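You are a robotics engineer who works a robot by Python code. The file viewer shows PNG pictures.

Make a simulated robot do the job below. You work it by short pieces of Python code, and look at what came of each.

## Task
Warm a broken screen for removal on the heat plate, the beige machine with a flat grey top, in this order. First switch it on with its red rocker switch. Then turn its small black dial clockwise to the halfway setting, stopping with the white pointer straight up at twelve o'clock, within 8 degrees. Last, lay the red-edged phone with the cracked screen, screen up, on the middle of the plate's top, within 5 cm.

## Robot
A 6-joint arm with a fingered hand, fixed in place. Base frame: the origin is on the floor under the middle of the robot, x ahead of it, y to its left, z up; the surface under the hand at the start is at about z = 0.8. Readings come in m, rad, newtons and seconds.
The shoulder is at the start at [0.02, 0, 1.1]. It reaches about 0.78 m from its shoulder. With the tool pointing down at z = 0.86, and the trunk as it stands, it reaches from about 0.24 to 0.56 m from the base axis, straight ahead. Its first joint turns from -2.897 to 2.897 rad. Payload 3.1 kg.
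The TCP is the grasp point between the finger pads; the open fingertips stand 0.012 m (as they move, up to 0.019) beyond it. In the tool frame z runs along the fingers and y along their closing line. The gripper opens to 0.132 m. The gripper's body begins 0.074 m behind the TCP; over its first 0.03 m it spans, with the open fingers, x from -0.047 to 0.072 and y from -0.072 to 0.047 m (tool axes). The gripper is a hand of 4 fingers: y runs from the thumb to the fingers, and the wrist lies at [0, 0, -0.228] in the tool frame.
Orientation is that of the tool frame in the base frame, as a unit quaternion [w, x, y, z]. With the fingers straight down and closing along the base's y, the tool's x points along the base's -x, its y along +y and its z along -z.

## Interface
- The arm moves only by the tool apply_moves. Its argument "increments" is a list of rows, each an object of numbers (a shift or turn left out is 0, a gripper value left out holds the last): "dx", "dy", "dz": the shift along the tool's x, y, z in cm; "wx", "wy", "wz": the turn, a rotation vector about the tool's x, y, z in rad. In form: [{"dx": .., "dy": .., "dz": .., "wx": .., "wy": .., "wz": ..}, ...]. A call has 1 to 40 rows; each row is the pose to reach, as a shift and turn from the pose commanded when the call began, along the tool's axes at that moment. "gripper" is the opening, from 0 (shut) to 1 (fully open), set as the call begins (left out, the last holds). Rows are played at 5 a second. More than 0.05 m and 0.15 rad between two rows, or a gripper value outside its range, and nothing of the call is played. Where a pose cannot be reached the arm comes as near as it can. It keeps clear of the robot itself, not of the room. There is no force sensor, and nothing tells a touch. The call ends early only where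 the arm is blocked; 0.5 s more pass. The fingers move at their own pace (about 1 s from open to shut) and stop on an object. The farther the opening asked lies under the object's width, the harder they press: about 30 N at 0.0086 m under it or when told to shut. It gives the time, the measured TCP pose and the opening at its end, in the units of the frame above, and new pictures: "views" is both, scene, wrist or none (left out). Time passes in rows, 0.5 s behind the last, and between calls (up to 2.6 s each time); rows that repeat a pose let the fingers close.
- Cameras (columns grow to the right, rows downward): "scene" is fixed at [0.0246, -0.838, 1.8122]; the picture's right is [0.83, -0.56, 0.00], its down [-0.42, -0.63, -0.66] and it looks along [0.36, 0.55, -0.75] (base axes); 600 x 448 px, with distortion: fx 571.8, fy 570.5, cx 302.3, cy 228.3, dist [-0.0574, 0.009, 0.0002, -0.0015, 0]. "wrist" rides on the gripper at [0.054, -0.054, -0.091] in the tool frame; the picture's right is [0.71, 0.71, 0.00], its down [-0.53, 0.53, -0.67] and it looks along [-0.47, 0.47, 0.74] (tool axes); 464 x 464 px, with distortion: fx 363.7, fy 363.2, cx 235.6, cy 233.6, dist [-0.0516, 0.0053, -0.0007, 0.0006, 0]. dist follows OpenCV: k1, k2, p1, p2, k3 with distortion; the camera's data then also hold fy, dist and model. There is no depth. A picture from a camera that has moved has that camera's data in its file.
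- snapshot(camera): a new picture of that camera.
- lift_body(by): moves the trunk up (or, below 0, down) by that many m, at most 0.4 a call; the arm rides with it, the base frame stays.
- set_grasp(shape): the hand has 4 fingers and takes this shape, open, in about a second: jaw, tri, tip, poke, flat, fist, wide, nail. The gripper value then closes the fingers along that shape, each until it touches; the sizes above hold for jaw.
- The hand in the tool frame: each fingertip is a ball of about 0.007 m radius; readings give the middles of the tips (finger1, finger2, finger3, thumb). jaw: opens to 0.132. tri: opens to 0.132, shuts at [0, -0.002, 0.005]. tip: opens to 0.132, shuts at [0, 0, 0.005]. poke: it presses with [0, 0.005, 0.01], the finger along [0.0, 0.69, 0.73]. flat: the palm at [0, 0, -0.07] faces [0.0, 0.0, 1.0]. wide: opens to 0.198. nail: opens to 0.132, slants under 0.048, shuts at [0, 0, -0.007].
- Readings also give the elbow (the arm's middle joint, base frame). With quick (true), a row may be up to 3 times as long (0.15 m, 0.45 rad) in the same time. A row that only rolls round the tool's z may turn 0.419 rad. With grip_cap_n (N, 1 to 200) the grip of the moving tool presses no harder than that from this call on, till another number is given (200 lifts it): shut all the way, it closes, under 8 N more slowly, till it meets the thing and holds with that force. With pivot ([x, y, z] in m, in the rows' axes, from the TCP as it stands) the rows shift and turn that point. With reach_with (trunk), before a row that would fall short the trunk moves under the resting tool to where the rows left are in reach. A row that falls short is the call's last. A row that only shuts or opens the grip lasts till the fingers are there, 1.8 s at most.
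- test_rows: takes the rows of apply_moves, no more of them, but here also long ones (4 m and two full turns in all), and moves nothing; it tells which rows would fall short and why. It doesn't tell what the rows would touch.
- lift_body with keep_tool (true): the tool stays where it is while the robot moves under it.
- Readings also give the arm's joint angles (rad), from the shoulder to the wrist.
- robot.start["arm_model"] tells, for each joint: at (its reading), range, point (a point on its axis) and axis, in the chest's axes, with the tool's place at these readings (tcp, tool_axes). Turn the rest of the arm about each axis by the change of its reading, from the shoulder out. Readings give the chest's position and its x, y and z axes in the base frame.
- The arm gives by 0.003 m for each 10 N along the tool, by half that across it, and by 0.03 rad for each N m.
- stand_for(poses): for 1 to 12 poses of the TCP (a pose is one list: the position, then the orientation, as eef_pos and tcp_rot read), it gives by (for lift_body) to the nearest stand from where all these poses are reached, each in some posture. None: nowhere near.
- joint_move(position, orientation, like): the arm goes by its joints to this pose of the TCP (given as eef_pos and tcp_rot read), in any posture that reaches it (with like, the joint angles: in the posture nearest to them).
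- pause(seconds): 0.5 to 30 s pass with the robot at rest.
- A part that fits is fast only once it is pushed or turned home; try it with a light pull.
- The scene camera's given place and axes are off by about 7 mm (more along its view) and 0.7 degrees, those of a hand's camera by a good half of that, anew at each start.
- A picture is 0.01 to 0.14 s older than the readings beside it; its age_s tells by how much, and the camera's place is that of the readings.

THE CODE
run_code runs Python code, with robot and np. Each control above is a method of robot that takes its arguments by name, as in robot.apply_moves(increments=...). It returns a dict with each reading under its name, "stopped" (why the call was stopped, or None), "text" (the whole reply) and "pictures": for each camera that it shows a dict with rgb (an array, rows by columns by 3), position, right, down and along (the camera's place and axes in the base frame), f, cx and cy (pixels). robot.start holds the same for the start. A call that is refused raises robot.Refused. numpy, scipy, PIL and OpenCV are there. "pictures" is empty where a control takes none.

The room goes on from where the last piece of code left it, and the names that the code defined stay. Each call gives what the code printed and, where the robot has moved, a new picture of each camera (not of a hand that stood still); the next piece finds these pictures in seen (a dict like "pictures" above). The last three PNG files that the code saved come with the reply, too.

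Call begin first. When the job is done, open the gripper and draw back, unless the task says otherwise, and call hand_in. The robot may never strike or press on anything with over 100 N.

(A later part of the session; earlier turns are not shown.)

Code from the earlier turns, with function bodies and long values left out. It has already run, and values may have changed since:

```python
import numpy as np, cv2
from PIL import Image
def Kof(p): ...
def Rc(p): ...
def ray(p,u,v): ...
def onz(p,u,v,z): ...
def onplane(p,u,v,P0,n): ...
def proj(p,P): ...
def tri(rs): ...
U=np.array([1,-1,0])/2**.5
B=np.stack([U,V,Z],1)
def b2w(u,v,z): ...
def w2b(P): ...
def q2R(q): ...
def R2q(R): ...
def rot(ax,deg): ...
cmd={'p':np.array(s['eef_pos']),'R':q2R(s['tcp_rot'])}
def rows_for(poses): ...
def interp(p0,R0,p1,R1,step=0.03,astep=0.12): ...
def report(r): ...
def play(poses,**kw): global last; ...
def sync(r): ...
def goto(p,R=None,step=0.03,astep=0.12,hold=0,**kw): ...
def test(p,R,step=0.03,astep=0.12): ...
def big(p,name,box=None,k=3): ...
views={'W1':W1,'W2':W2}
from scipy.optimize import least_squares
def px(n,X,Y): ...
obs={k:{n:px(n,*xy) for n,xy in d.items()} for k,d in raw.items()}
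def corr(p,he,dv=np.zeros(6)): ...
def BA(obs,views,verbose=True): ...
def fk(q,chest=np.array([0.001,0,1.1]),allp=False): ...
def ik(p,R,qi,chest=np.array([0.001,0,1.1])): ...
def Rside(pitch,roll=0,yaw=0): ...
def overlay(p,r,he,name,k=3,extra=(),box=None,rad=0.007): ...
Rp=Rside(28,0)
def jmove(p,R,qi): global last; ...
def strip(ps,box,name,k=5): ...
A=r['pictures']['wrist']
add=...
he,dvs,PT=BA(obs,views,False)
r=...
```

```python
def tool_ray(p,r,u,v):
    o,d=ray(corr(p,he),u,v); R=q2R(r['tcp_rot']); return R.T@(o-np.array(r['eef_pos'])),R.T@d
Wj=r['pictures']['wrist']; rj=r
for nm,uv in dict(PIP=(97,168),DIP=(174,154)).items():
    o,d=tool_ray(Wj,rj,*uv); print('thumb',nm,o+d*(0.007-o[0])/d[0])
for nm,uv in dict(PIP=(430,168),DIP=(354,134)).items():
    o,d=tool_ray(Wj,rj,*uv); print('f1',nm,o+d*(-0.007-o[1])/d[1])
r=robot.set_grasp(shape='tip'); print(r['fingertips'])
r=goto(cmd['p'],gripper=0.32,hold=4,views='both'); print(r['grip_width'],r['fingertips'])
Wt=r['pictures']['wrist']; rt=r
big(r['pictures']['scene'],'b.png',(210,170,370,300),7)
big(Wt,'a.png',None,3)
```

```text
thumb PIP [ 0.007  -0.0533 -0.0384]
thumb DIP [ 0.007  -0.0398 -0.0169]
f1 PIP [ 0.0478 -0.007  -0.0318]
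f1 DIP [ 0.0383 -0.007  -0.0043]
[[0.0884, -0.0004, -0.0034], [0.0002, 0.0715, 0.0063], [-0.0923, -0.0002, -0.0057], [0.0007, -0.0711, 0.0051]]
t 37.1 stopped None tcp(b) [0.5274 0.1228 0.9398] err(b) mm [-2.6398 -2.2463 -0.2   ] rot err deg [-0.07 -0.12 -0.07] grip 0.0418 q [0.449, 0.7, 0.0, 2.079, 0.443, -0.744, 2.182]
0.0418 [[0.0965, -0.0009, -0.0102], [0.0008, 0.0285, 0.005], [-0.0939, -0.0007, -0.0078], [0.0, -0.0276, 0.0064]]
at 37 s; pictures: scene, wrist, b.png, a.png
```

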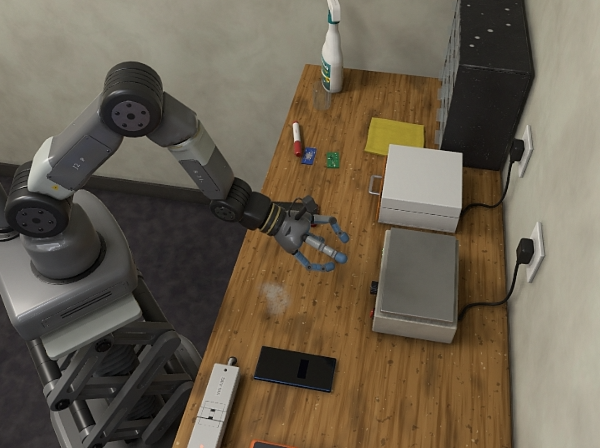

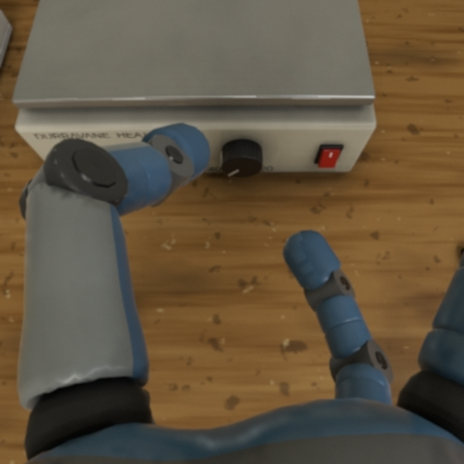

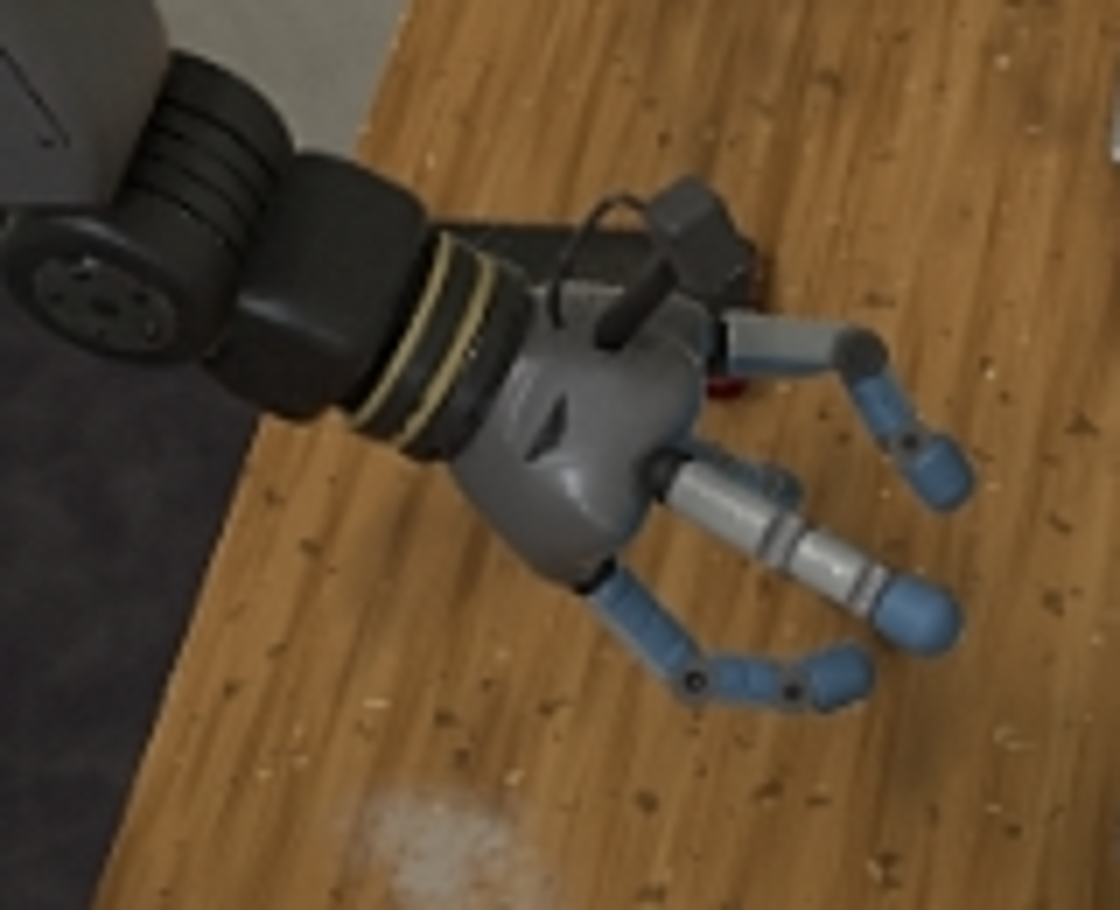

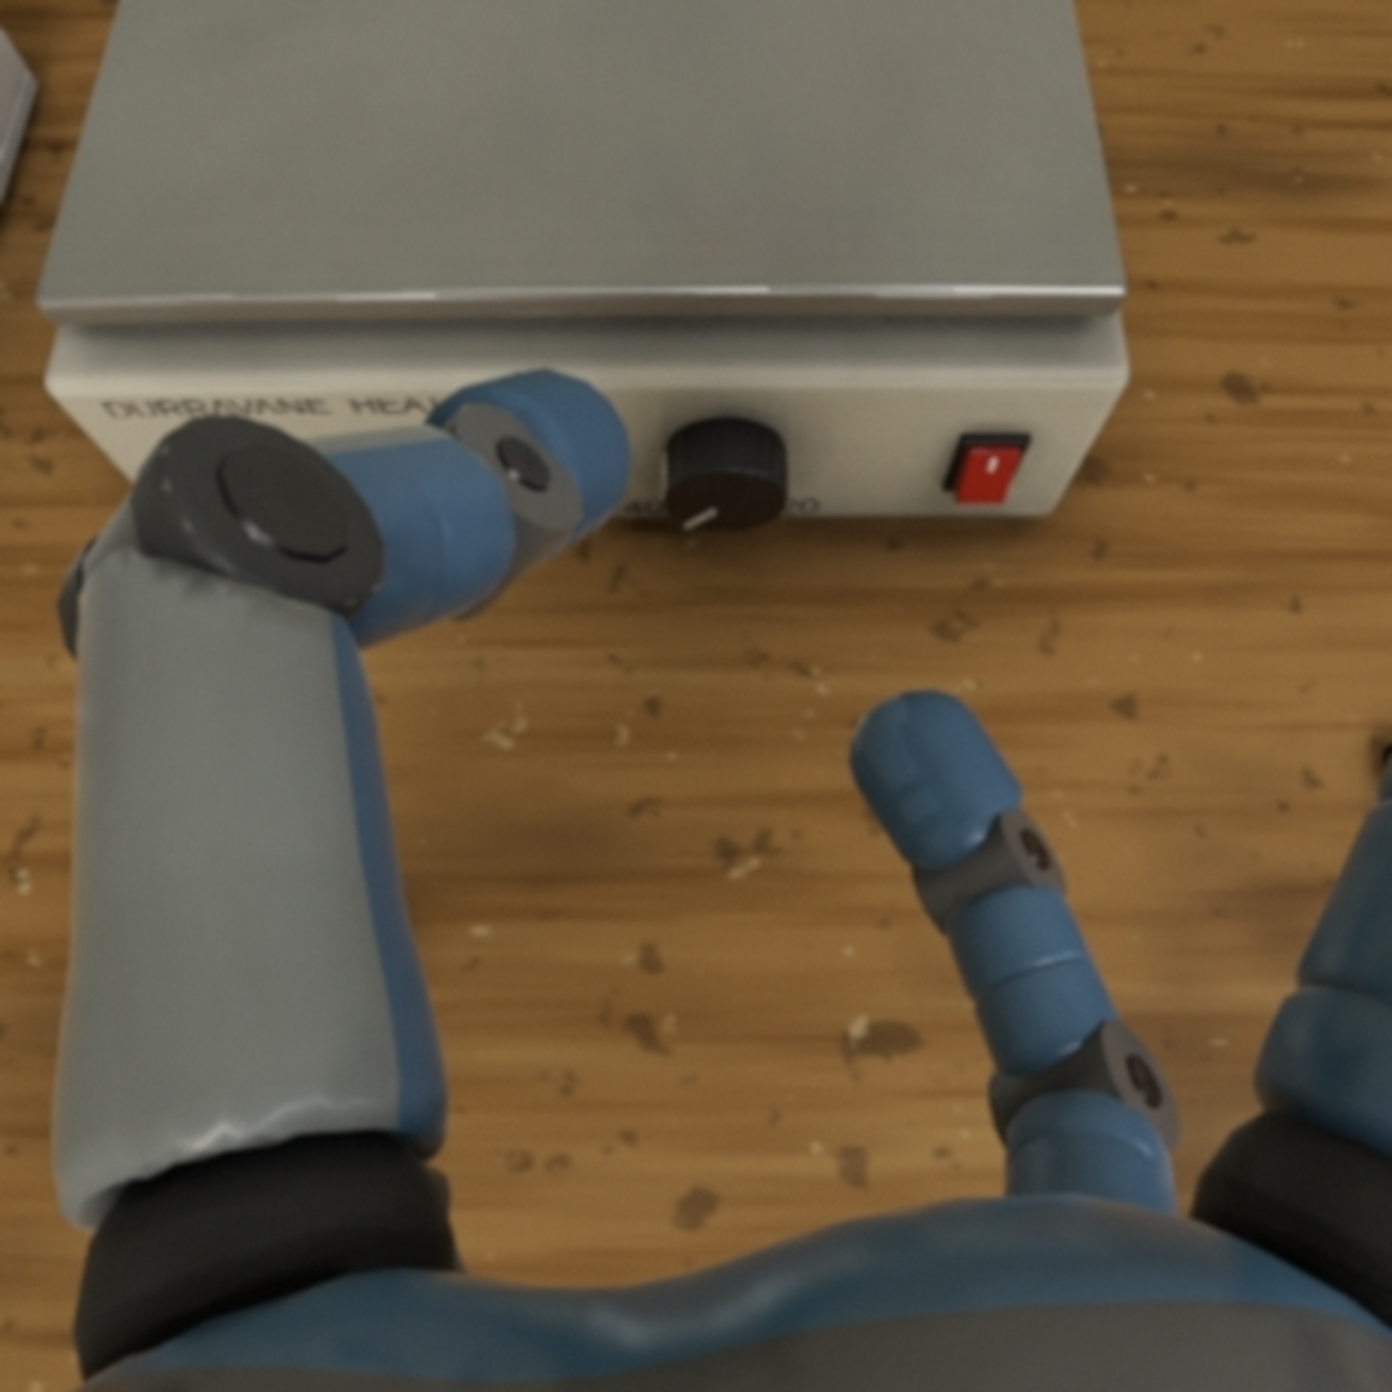

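```python
r=robot.set_grasp(shape='tri'); print(r['fingertips'])
for g in [0.18,0.32]:
    r=goto(cmd['p'],gripper=g,hold=4,views='both'); print(r['grip_width'],r['fingertips'])
big(r['pictures']['scene'],'b.png',(210,170,370,300),7)
DC=b2w(0.6103,0.1255,0.8374)
def dialpose(phi,pitch=37,back=0.0):
    R=rot(U,phi)@Rside(pitch,-135)
    return DC-R@np.array([0,0,0.005])-U*back,R
for dz in [0,0.08,-0.08]:
  for phi in [-23,-12,0,12,23]:
    p,R=dialpose(phi); q,e=ik(p,R,[0.5,1.0,0,1.6,0.5,-0.5,0],np.array([0.001,0,1.1+dz])); print(dz,phi,q,round(e,5))
print(B.T@dialpose(0)[1])
```

```text
[[0.0735, -0.0002, 0.0051], [0.0001, 0.0715, 0.0066], [-0.0742, 0.0002, 0.0051], [-0.0002, -0.0705, 0.0051]]
t 41.0 stopped None tcp(b) [0.5273 0.1228 0.9398] err(b) mm [-2.7105 -2.1756 -0.2   ] rot err deg [-0.07 -0.12 -0.07] grip 0.0243 q [0.449, 0.7, 0.0, 2.079, 0.443, -0.744, 2.182]
0.0243 [[0.0174, 0.0003, 0.0048], [-0.0001, 0.0195, 0.005], [-0.0186, -0.0007, 0.0047], [-0.0008, -0.0187, 0.0055]]
t 42.6 stopped None tcp(b) [0.5274 0.1228 0.9398] err(b) mm [-2.6398 -2.2463 -0.2   ] rot err deg [-0.07 -0.12 -0.07] grip 0.0428 q [0.449, 0.7, 0.0, 2.079, 0.443, -0.744, 2.182]
0.0428 [[0.0281, 0.0002, 0.005], [0.0007, 0.0275, 0.0049], [-0.0262, -0.0007, 0.0049], [0.0, -0.0285, 0.0046]]
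0 -23 [ 0.3992  1.1791  0.      1.3842  1.1329 -0.6101 -1.1253] 0.0
0 -12 [ 0.4539  1.1323 -0.      1.456   0.9024 -0.5033 -0.7957] 0.0
0 0 [ 0.5187  1.1028 -0.      1.5131  0.5238 -0.4349 -0.32  ] 0.0
0 12 [ 0.5859  1.0971  0.      1.5471  0.0832 -0.4452  0.2105] 0.0
0 23 [ 0.6466  1.1127 -0.      1.5573 -0.2482 -0.5207  0.6224] 0.0
0.08 -23 [ 0.3992  1.4423 -0.      1.1682  1.0738 -0.6314 -1.0528] 0.0
0.08 -12 [ 0.454   1.3904  0.      1.2591  0.8217 -0.543  -0.7027] 0.0
0.08 0 [ 0.5188  1.3596  0.      1.3251  0.4589 -0.4955 -0.2476] 0.0
0.08 12 [ 0.586   1.3555 -0.      1.3581  0.0727 -0.5144  0.2223] 0.0
0.08 23 [ 0.6467  1.3744 -0.      1.3595 -0.2241 -0.5829  0.5939] 0.0
-0.08 -23 [ 0.3991  0.9534  0.      1.4919  1.2989 -0.569  -1.3247] 0.0
-0.08 -12 [ 0.4538  0.9077  0.      1.5522  1.1179 -0.4345 -1.0369] 0.0
-0.08 0 [ 0.5187  0.8769 -0.      1.6043  0.7212 -0.3249 -0.5321] 0.0
-0.08 12 [ 0.5859  0.8677 -0.      1.6409  0.1178 -0.3104  0.1735] 0.0
-0.08 23 [ 0.6465  0.8789  0.      1.6596 -0.3235 -0.3944  0.7062] 0.0
[[ 0.      0.6018  0.7986]
 [ 1.     -0.     -0.    ]
 [ 0.      0.7986 -0.6018]]
at 43 s; pictures: scene, wrist, b.png
```

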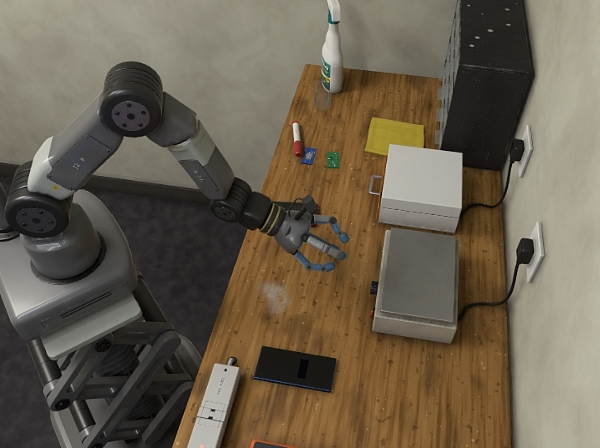

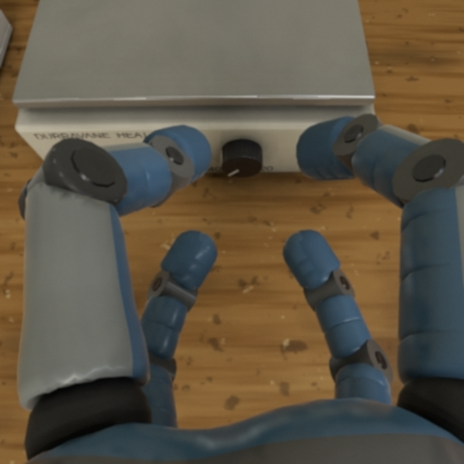

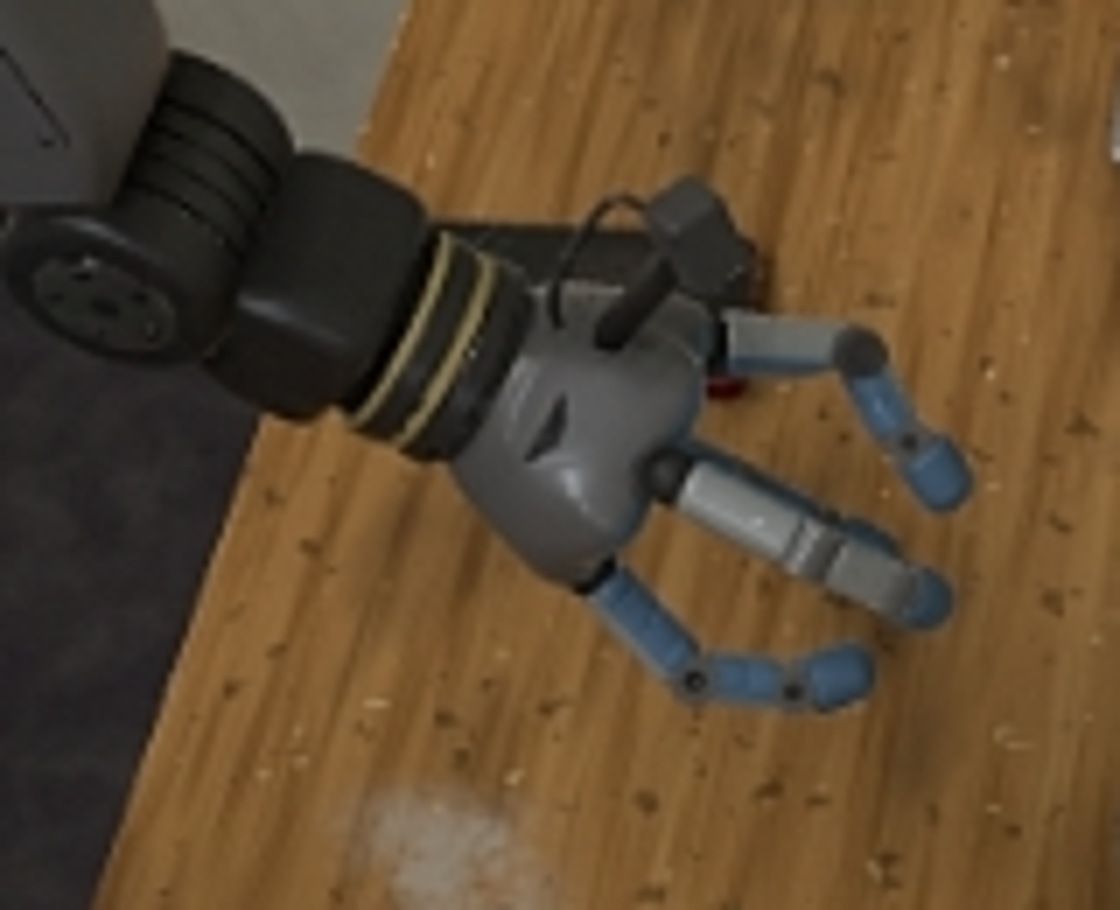

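```python
r=robot.set_grasp(shape='tip')
r=goto(cmd['p'],gripper=0.32,hold=8,views='none'); print(r['grip_width'],r['fingertips'])
idle=np.array([[0.096,0,-0.009],[-0.096,0,-0.009]])
def dialpose(phi,pitch=66.5,off=(0,0,0)):
    R=rot(U,phi)@Rside(pitch,-225)
    return DC-R@np.array([0,0,0.005])+b2w(*off),R
print(B.T@dialpose(0)[1])
for pitch in [65,66.5,68]:
  for phi in [-20,-10,0,12,25]:
    p,R=dialpose(phi,pitch); q,e=ik(p,R,[0.5,1.2,0,0.8,0.0,0.7,0])
    a,b=[w2b(p+R@t) for t in idle]
    print(pitch,phi,q.round(2),round(e,4),'low clr',round((a[2]-0.799-0.0085)*1000,1),'up clr',round((b[2]-0.8755-0.0085)*1000,1))
for k in ['topFR','topBR','t1','t2','t3','t4','t5','t6']: print(k,w2b(PT[k]))
```

```text
t 47.1 stopped None tcp(b) [0.5274 0.1228 0.9398] err(b) mm [-2.6398 -2.2463 -0.2   ] rot err deg [-0.07 -0.12 -0.07] grip 0.0421 q [0.449, 0.7, 0.0, 2.079, 0.443, -0.744, 2.182]
0.0421 [[0.0941, 0.0, -0.0065], [-0.0002, 0.0286, 0.0047], [-0.0938, 0.0006, -0.0078], [0.0, -0.0282, 0.0049]]
[[-0.9171  0.      0.3987]
 [ 0.      1.      0.    ]
 [-0.3987 -0.     -0.9171]]
65 -20 [ 0.43  1.8   0.   -0.22 -0.48  1.27 -1.22] 0.0 low clr 3.7 up clr 3.4
65 -10 [ 0.49  1.24 -0.    0.87 -0.44  0.69 -1.02] 0.0 low clr 2.4 up clr 5.9
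65 0 [ 0.56  1.19  0.    0.98 -0.18  0.56 -1.22] 0.0 low clr 2.0 up clr 6.7
65 12 [ 0.65  1.16 -0.    1.05  0.28  0.48 -1.61] 0.0 low clr 2.6 up clr 5.5
65 25 [ 0.74  1.18 -0.    1.07  0.79  0.54 -2.05] 0.0 low clr 4.6 up clr 1.7
66.5 -20 [ 0.43  1.75 -0.   -0.13 -0.47  1.25 -1.2 ] 0.0 low clr 6.0 up clr 1.4
66.5 -10 [ 0.5   1.27 -0.    0.81 -0.4   0.75 -1.06] 0.0 low clr 4.8 up clr 3.7
66.5 0 [ 0.57  1.21 -0.    0.92 -0.15  0.61 -1.24] 0.0 low clr 4.5 up clr 4.5
66.5 12 [ 0.65  1.18  0.    1.    0.27  0.54 -1.59] 0.0 low clr 5.0 up clr 3.4
66.5 25 [ 0.74  1.2  -0.    1.02  0.74  0.58 -1.99] 0.0 low clr 6.8 up clr -0.3
68 -20 [ 0.44  1.68 -0.   -0.   -0.47  1.23 -1.18] 0.0 low clr 8.3 up clr -0.6
68 -10 [ 0.5   1.3   0.    0.74 -0.37  0.81 -1.1 ] 0.0 low clr 7.3 up clr 1.6
68 0 [ 0.57  1.23 -0.    0.86 -0.13  0.67 -1.27] 0.0 low clr 6.9 up clr 2.3
68 12 [ 0.65  1.2   0.    0.95  0.26  0.6  -1.58] 0.0 low clr 7.4 up clr 1.3
68 25 [ 0.74  1.22 -0.    0.97  0.69  0.63 -1.94] 0.0 low clr 9.1 up clr -2.2
topFR [0.6343 0.0465 0.8756]
topBR [0.7744 0.0473 0.8752]
t1 [0.5464 0.0882 0.7981]
t2 [0.5595 0.1382 0.7988]
t3 [0.5646 0.1502 0.7984]
t4 [0.5721 0.143  0.7984]
t5 [0.5772 0.1013 0.7989]
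t6 [0.5782 0.0645 0.7986]
at 47 s; pictures: scene, wrist
```

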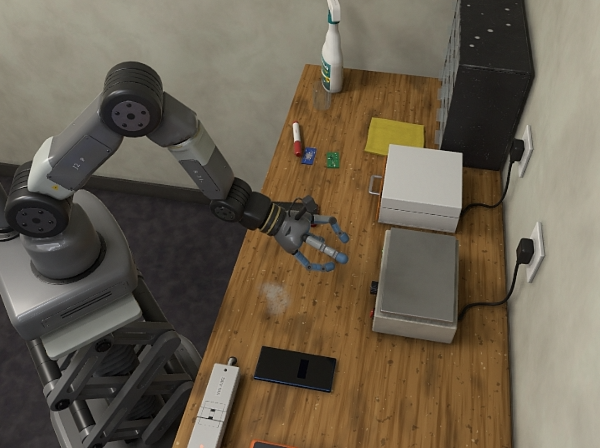

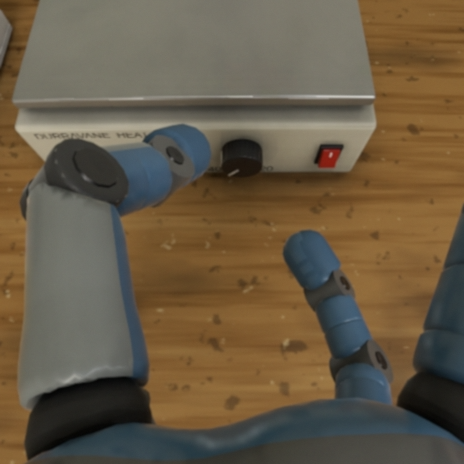

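```python
PITCH=65.5
r=goto(b2w(0.53,0.125,1.01),views='none')
p,R=dialpose(0,PITCH,(-0.06,0,0.15))
r=jmove(p,R,[0.55,0.8,0,1.2,-0.15,0.8,-1.22])
p,R=dialpose(0,PITCH,(-0.02,0,0.04))
r=goto(p,R,views='none')
p,R=dialpose(0,PITCH,(-0.008,0,0.015))
r=goto(p,R,step=0.008,hold=2,views='both')
def tips(r): return np.array([w2b(np.array(r['eef_pos'])+q2R(r['tcp_rot'])@np.array(t)) for t in r['fingertips']])
print(tips(r))
circ=[b2w(0.6062,0.1255+0.0137*np.cos(a),0.8374+0.0137*np.sin(a)) for a in np.linspace(0,2*np.pi,16,endpoint=False)]
overlay(r['pictures']['wrist'],r,he,'o1.png',3,extra=circ+[PT[k] for k in ['pin','pout','bzTL','bzTR','topFR','t4','t5','t6']])
big(r['pictures']['scene'],'b.png',(300,210,440,340),8)
```

```text
t 48.3 stopped None tcp(b) [0.529  0.124  1.0102] err(b) mm [-1.0134 -1.0442  0.2   ] rot err deg [-0.07 -0.12 -0.07] grip 0.0421 q [0.452, 0.485, 0.0, 2.089, 0.569, -0.565, 2.021]
ik [ 0.5355  0.6756 -0.      1.3734 -0.1638  0.683  -1.2154] 1.1309805072214225e-09
t 51.8 stopped None tcp(b) [0.5482 0.1249 0.9923] err(b) mm [-0.0066 -0.5542  0.3502] rot err deg [-0.45  0.29 -0.17] grip 0.0421 q [0.543, 0.67, 0.0, 1.375, -0.15, 0.688, -1.234]
t 53.1 stopped None tcp(b) [0.5889 0.1253 0.8811] err(b) mm [ 0.652  -0.2007 -0.8498] rot err deg [ 0.21  0.02 -0.16] grip 0.0421 q [0.559, 1.012, 0.0, 1.169, -0.185, 0.55, -1.208]
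t 54.3 stopped None tcp(b) [0.6005 0.1247 0.8577] err(b) mm [ 0.2485 -0.7664  0.7502] rot err deg [ 0.29 -0.11 -0.07] grip 0.0421 q [0.564, 1.114, 0.0, 1.061, -0.18, 0.557, -1.216]
[[0.5122 0.1247 0.8244]
 [0.6026 0.1533 0.8534]
 [0.6825 0.1255 0.9039]
 [0.6025 0.0965 0.8534]]
at 54 s; pictures: scene, wrist, o1.png, b.png
```

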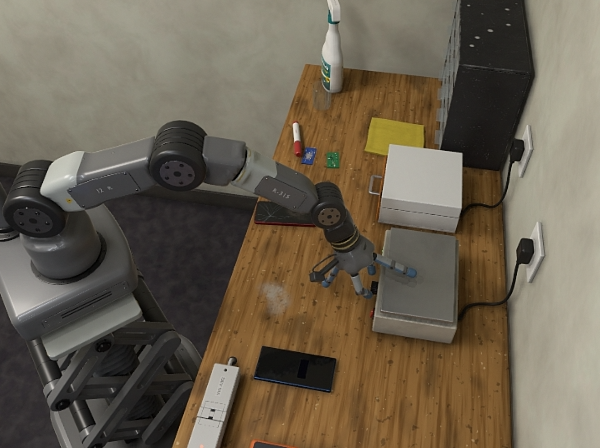

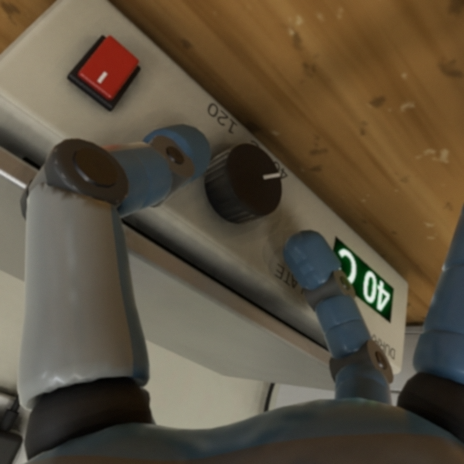

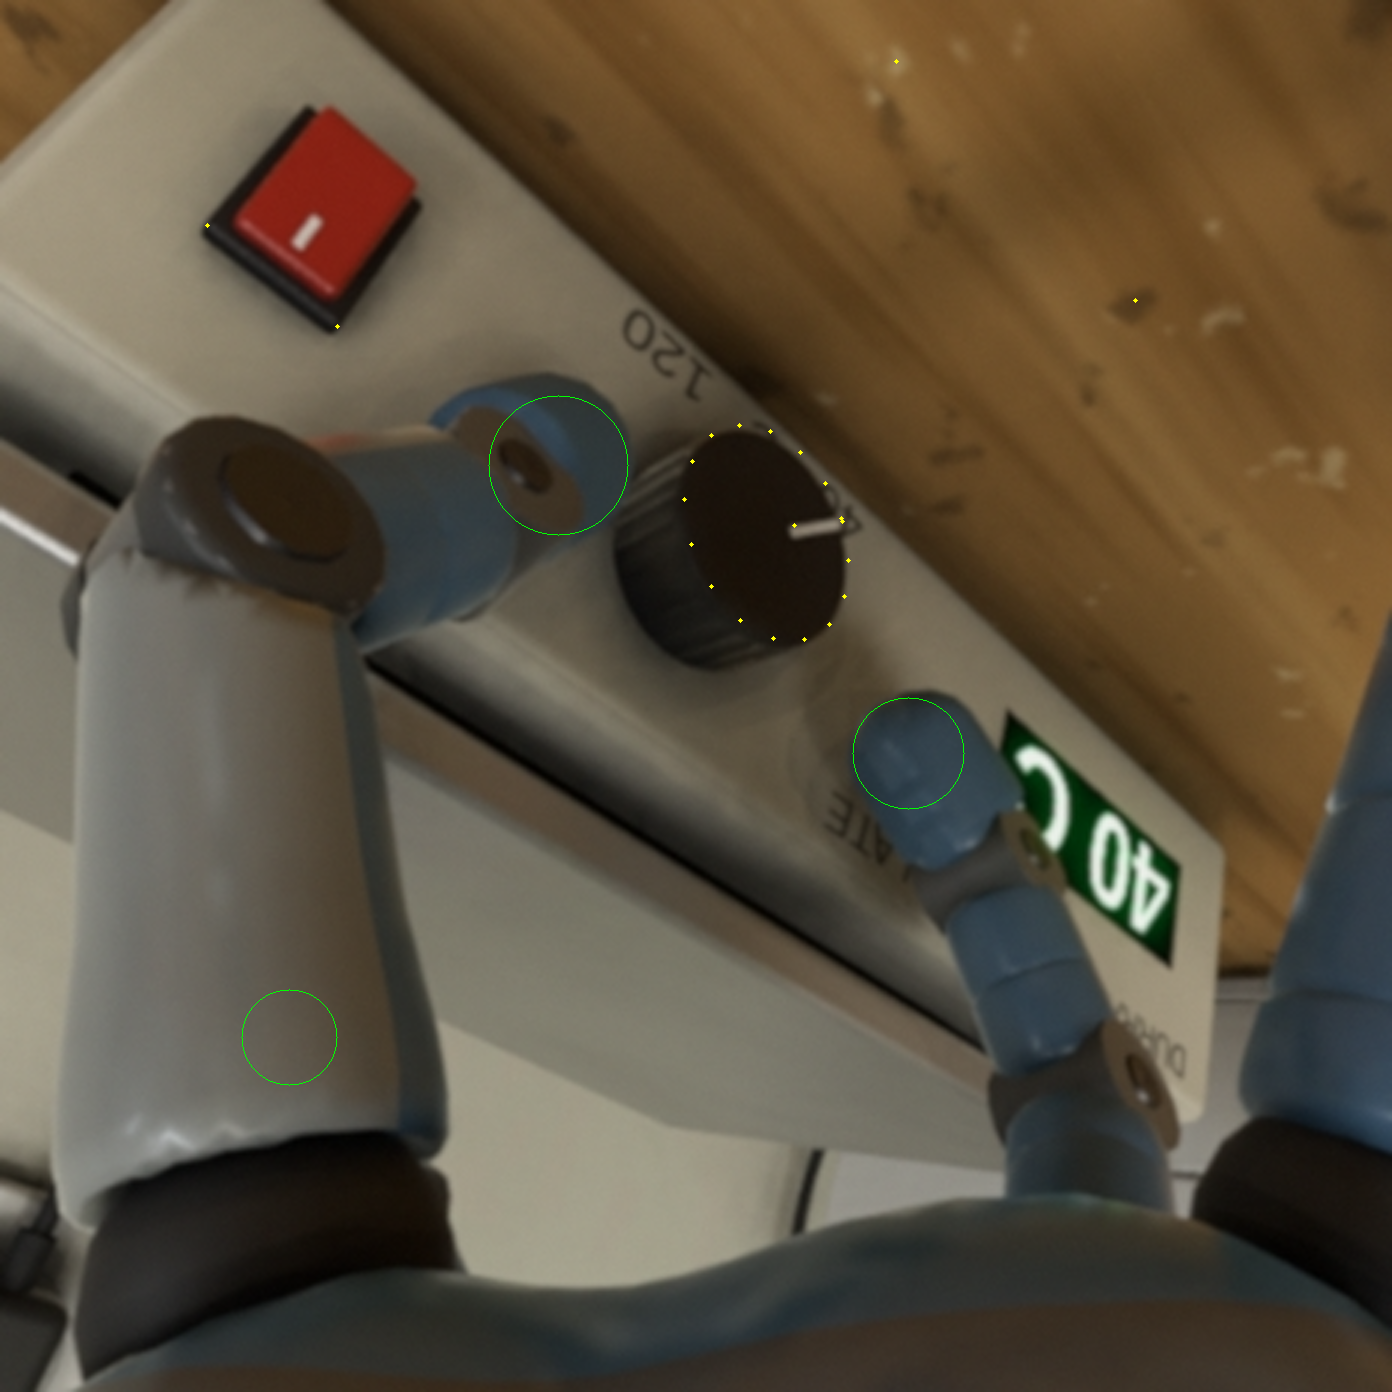

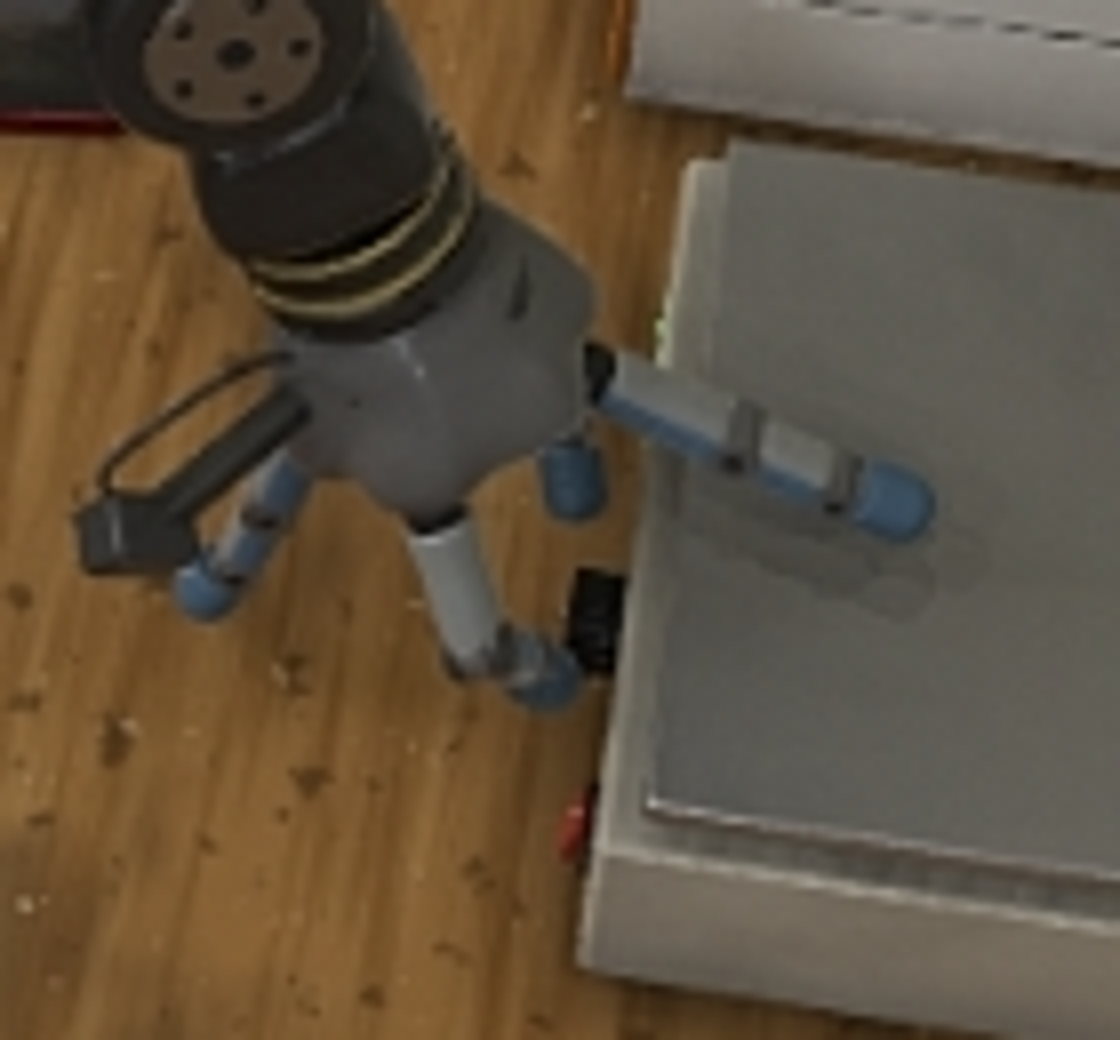

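```python
def rectify(p,name=None,half=0.03,res=0.0001,u=0.6062,c=(0.1255,0.8374)):
    pc=corr(p,he); n=int(round(2*half/res)); g=(np.arange(n)-n/2+.5)*res
    VV,ZZ=np.meshgrid(c[0]-g,c[1]-g)
    P=(B@np.stack([np.full(VV.size,u),VV.ravel(),ZZ.ravel()])).T
    X=(P-pc['position'])@Rc(pc); x=X[:,0]/X[:,2]; y=X[:,1]/X[:,2]; r2=x*x+y*y; k1,k2,p1,p2,k3=pc['dist']
    f=1+k1*r2+k2*r2*r2; xd=x*f+2*p1*x*y+p2*(r2+2*x*x); yd=y*f+p1*(r2+2*y*y)+2*p2*x*y
    im=cv2.remap(p['rgb'],(xd*pc['f']+pc['cx']).reshape(n,n).astype(np.float32),(yd*pc['fy']+pc['cy']).reshape(n,n).astype(np.float32),cv2.INTER_CUBIC)
    if name: Image.fromarray(im).save(name)
    return im,g
def pointer(p):
    im,g=rectify(p); gx,gy=np.meshgrid(g,g); gray=im.astype(float).min(2)
    m=(np.hypot(gx,gy)<0.0118); th=(np.median(gray[m])+gray[m].max())/2
    lab,cc,st,_=cv2.connectedComponentsWithStats(((gray>th)&(np.hypot(gx,gy)<0.0135)).astype(np.uint8))
    best=None
    for i in range(1,lab):
        mm=cc==i; rr=np.hypot(gx[mm],gy[mm]).min()
        if st[i,4]>200 and (best is None or rr<best[0]): best=(rr,mm)
    if best is None: return None,im
    X=np.stack([gx[best[1]],-gy[best[1]]],1); c=X.mean(0); w,vv=np.linalg.eigh(np.cov(X.T)); d=vv[:,1]*np.sign(vv[:,1]@c)
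    return (round(np.degrees(np.arctan2(d[0],d[1])),1),round(np.degrees(np.arctan2(c[0],c[1])),1)),im
print(pointer(r['pictures']['wrist'])[0],[pointer(views[n])[0] for n in ['W3','W4','W5','W7','W8']])
def arc(ph0,ph1,n,off=(0,0,0),hold=1,**kw):
    ps=[dialpose(a,PITCH,off) for a in np.linspace(ph0,ph1,n+1)[1:]]
    return play(ps+[ps[-1]]*hold,**kw)
r=arc(0,-11,4,(-0.008,0,0.015),views='none')
r=goto(*dialpose(-11,PITCH,(0,0,0.004)),step=0.003,views='none'); print(tips(r))
r=goto(*dialpose(-11,PITCH),step=0.002,hold=2,views='both'); print(tips(r)); print(r['fingertips'])
overlay(r['pictures']['wrist'],r,he,'o1.png',3,extra=circ)
big(r['pictures']['scene'],'b.png',(300,210,440,340),8)
```

```text
(np.float64(-136.4), np.float64(-132.7)) [(np.float64(-135.6), np.float64(-144.3)), (np.float64(-36.6), np.float64(-118.5)), (np.float64(-135.3), np.float64(-133.5)), (np.float64(-136.2), np.float64(-134.2)), (np.float64(-135.8), np.float64(-142.0))]
t 55.4 stopped None tcp(b) [0.599  0.1264 0.8566] err(b) mm [-1.2364 -0.0082 -0.2662] rot err deg [-0.21  0.23 -0.05] grip 0.0421 q [0.49, 1.168, 0.0, 0.963, -0.456, 0.693, -1.011]
t 56.7 stopped None tcp(b) [0.6093 0.1257 0.8461] err(b) mm [ 1.0874 -0.7153  0.2338] rot err deg [-0.31  0.   -0.12] grip 0.0421 q [0.496, 1.241, 0.0, 0.852, -0.436, 0.724, -1.04]
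[[0.521  0.1191 0.8136]
 [0.6113 0.153  0.8366]
 [0.6914 0.1352 0.8911]
 [0.6115 0.0971 0.847 ]]
t 57.8 stopped None tcp(b) [0.6087 0.1258 0.8407] err(b) mm [ 0.5217 -0.5738 -1.1662] rot err deg [-0.27  0.04  0.09] grip 0.0421 q [0.494, 1.246, 0.0, 0.86, -0.443, 0.712, -1.031]
[[0.5204 0.1196 0.8082]
 [0.6109 0.1531 0.8313]
 [0.6909 0.135  0.8857]
 [0.6108 0.0973 0.8416]]
[[0.0941, 0.0, -0.0065], [-0.0002, 0.0286, 0.0047], [-0.0938, 0.0006, -0.0078], [0.0, -0.0282, 0.0049]]
at 58 s; pictures: scene, wrist, o1.png, b.png
```

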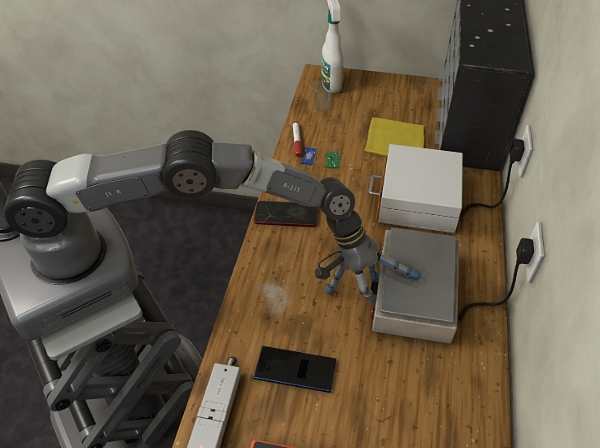

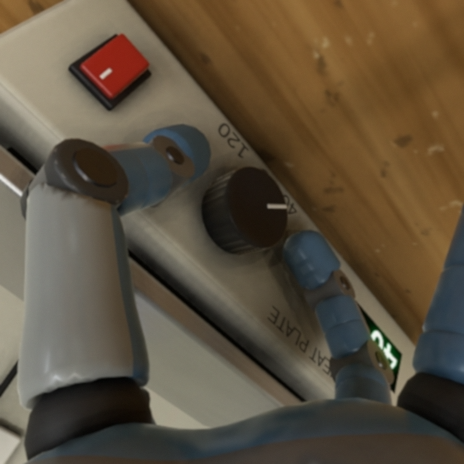

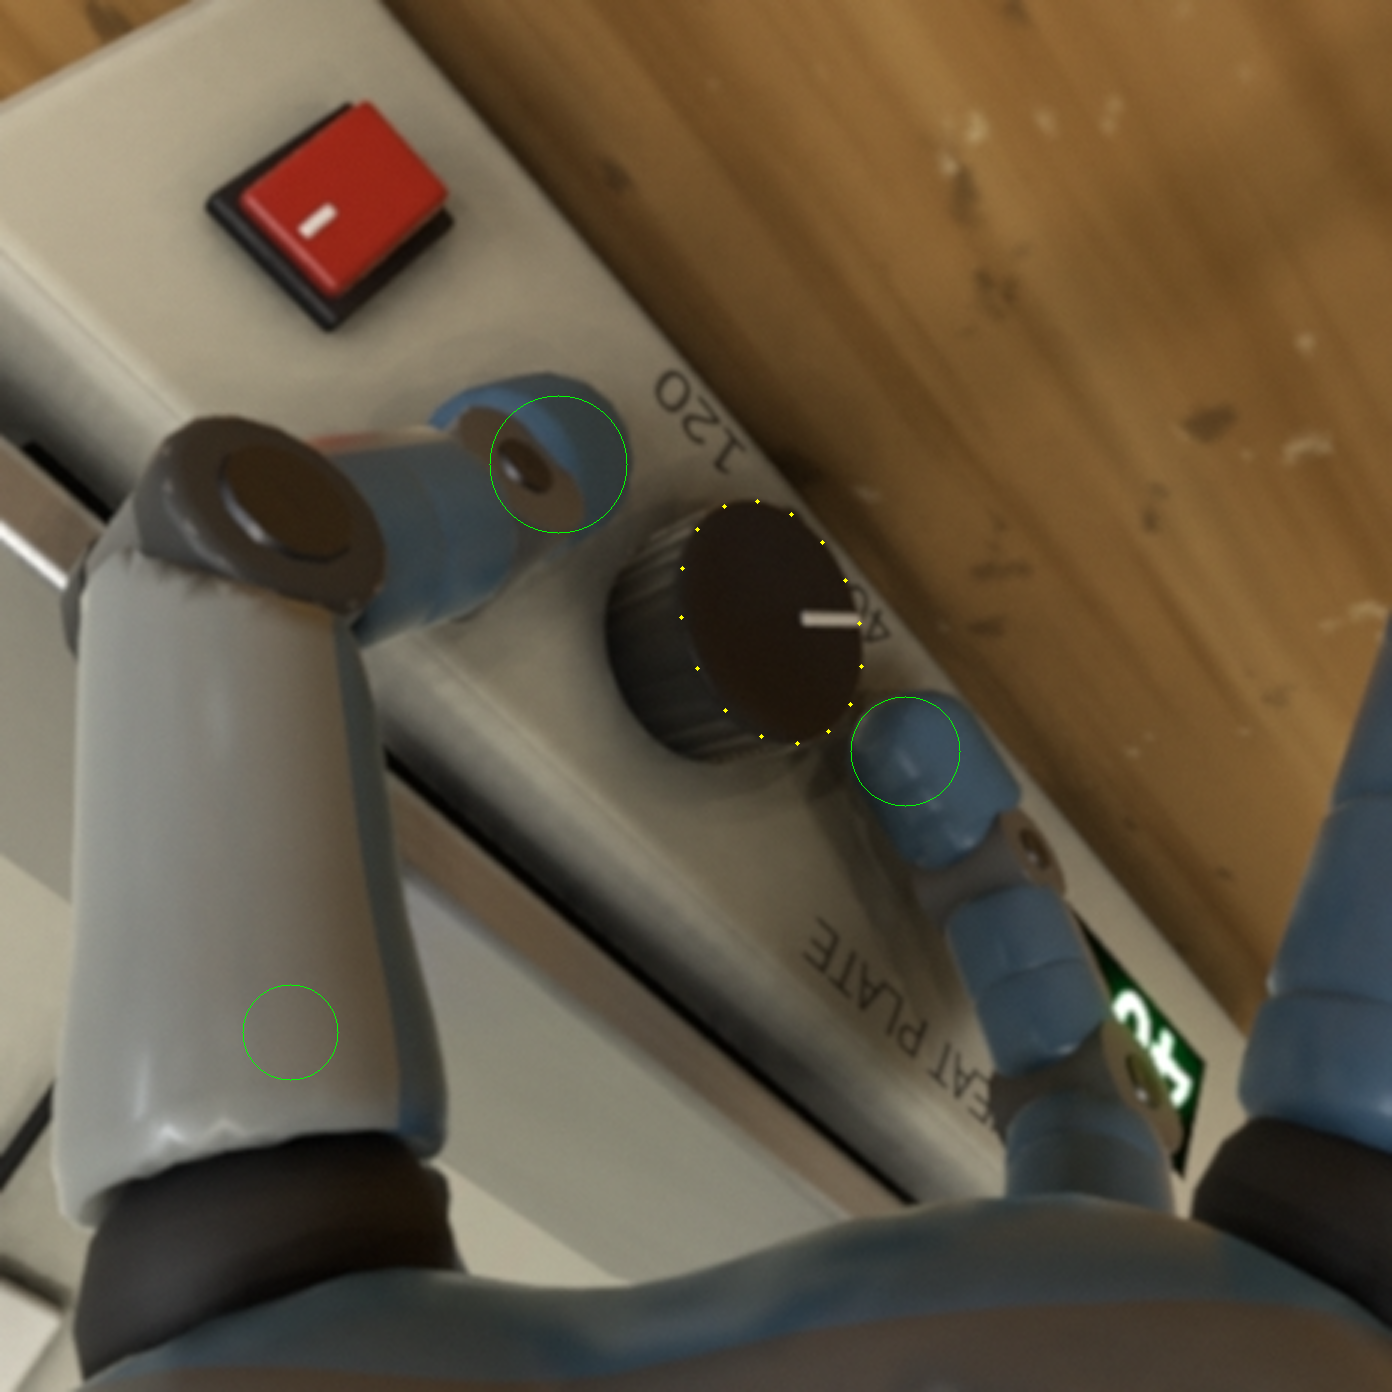

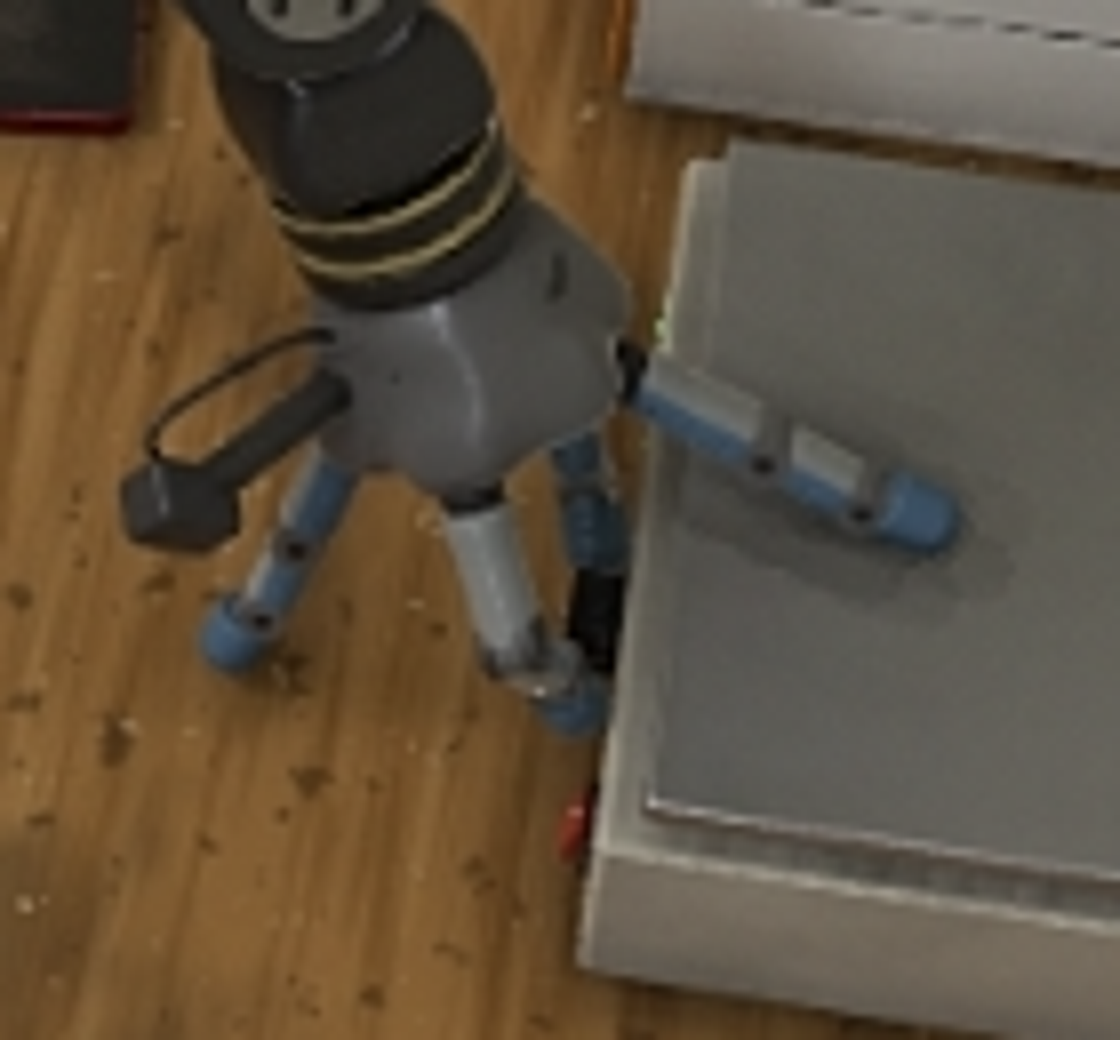

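```python
OFF=(-0.0003,0,0.001)
r=goto(*dialpose(-11,PITCH,OFF),views='none')
r=goto(*dialpose(-11,PITCH,OFF),hold=5,gripper=0.1,grip_cap_n=10,views='both'); print(tips(r)); print(r['fingertips'])
print(pointer(r['pictures']['wrist'])[0])
overlay(r['pictures']['wrist'],r,he,'o1.png',4,extra=circ,box=(120,100,380,320))
```

```text
t 58.1 stopped None tcp(b) [0.6087 0.1259 0.8406] err(b) mm [ 0.751  -0.5031 -2.2662] rot err deg [-0.15  0.08 -0.05] grip 0.0421 q [0.494, 1.246, 0.0, 0.86, -0.443, 0.712, -1.031]
t 59.9 stopped None tcp(b) [0.6095 0.1254 0.8423] err(b) mm [ 1.5995 -0.9274 -0.5662] rot err deg [-0.29 -0.25 -0.1 ] grip 0.0252 q [0.494, 1.243, 0.0, 0.869, -0.449, 0.703, -1.025]
[[0.537  0.1184 0.8071]
 [0.611  0.1422 0.8354]
 [0.6903 0.1336 0.8838]
 [0.6125 0.1066 0.8419]]
[[0.0809, -0.0001, 0.0022], [0.0001, 0.0178, 0.004], [-0.0911, 0.0, -0.0046], [-0.001, -0.0184, 0.0048]]
(np.float64(-133.9), np.float64(-131.7))
at 60 s; pictures: scene, wrist, o1.png
```

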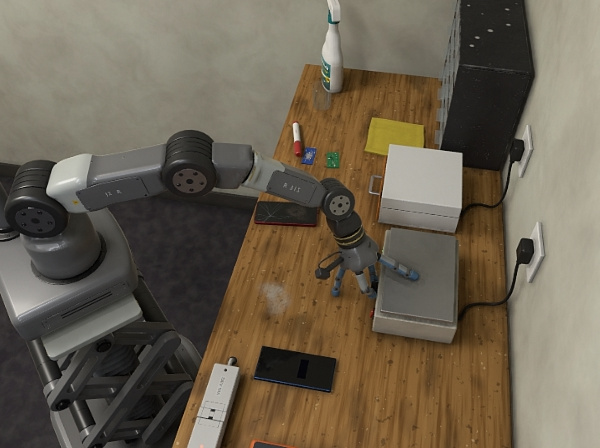

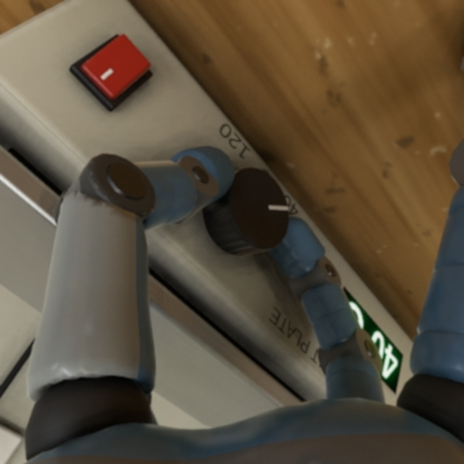

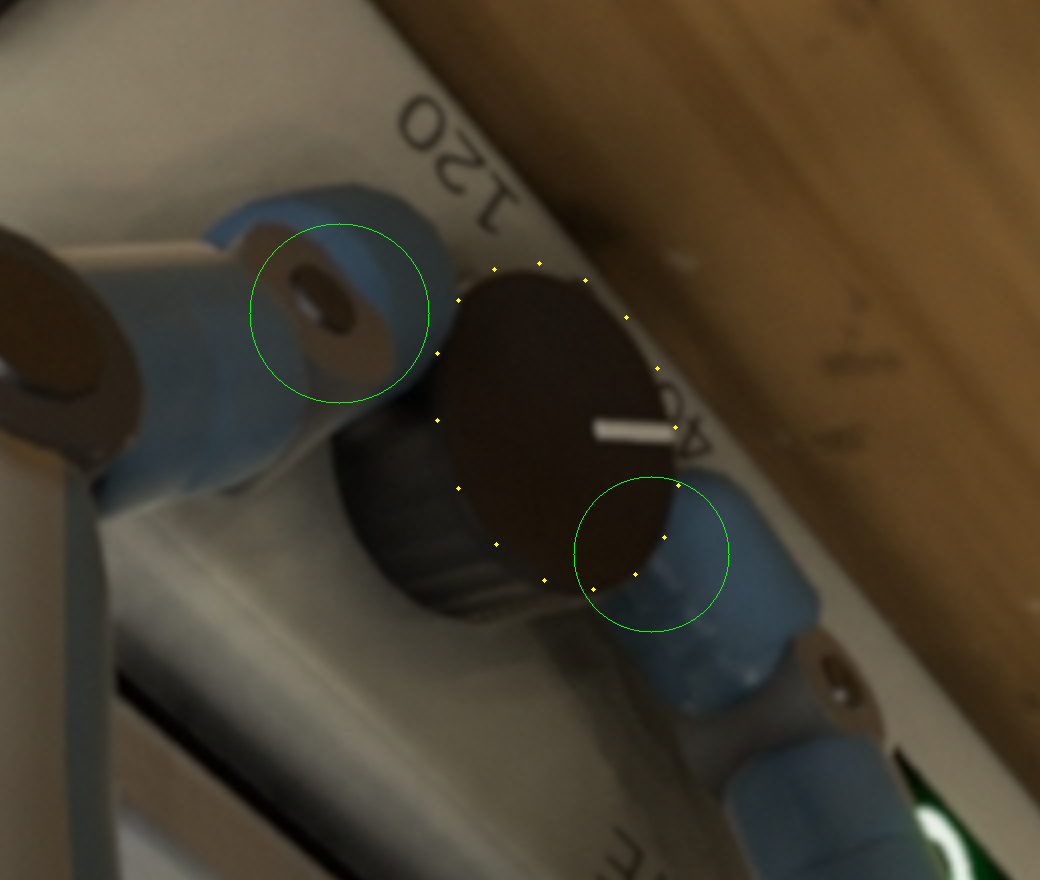

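```python
print(r['text'])
r=goto(*dialpose(-11,PITCH,OFF),hold=5,gripper=0.32,views='none'); print(tips(r)); print(r['fingertips'])
r=goto(*dialpose(-11,PITCH,OFF),hold=5,gripper=0.17,views='both'); print(tips(r)); print(r['fingertips'])
print(pointer(r['pictures']['wrist'])[0])
big(r['pictures']['scene'],'b.png',(300,210,440,340),8)
```

```text
t: 59.9
eef_pos: [0.5197, -0.3423, 0.8423]
tcp_rot: [0.162, 0.352, 0.907, -0.166]
grip_width: 0.0252
shape: tip
fingertips: [[0.0809, -0.0001, 0.0022], [0.0001, 0.0178, 0.004], [-0.0911, 0.0, -0.0046], [-0.001, -0.0184, 0.0048]]
joint angles: [0.494, 1.243, 0.0, 0.869, -0.449, 0.703, -1.025]
elbow: [0.2577, -0.1312, 1.1558]
joints allow a turn about the tool's z of: [4.014, -1.92]
trunk travel left (down, up): [-0.225, 0.161]
chest position: [0.0021, 0.0004, 1.0994]
chest axes: [[1.0, 0.0, -0.0016], [0.0, 1.0, 0.0004], [0.0016, -0.0004, 1.0]]
t 61.9 stopped None tcp(b) [0.6078 0.126  0.8419] err(b) mm [-0.0975 -0.3617 -0.9662] rot err deg [-0.31  0.   -0.12] grip 0.0439 q [0.494, 1.244, 0.0, 0.864, -0.443, 0.712, -1.03]
[[0.5162 0.1196 0.8104]
 [0.6099 0.1528 0.8317]
 [0.6908 0.1346 0.8871]
 [0.6106 0.0979 0.8425]]
[[0.0967, 0.0, -0.0088], [0.0001, 0.0282, 0.0055], [-0.0946, -0.0003, -0.0075], [-0.0005, -0.0277, 0.0053]]
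t 64.1 stopped None tcp(b) [0.6083 0.1262 0.8422] err(b) mm [ 0.3974 -0.1496 -0.6662] rot err deg [-0.23 -0.49  0.07] grip 0.0256 q [0.494, 1.239, 0.0, 0.874, -0.452, 0.698, -1.019]
[[0.5337 0.1194 0.8071]
 [0.6109 0.1419 0.8341]
 [0.687  0.1347 0.8814]
 [0.61   0.1084 0.8423]]
[[0.0828, -0.0001, 0.0009], [-0.0002, 0.0169, 0.0056], [-0.0882, 0.001, -0.0031], [-0.0002, -0.0175, 0.0036]]
(np.float64(-133.9), np.float64(-140.7))
at 64 s; pictures: scene, wrist, b.png
```

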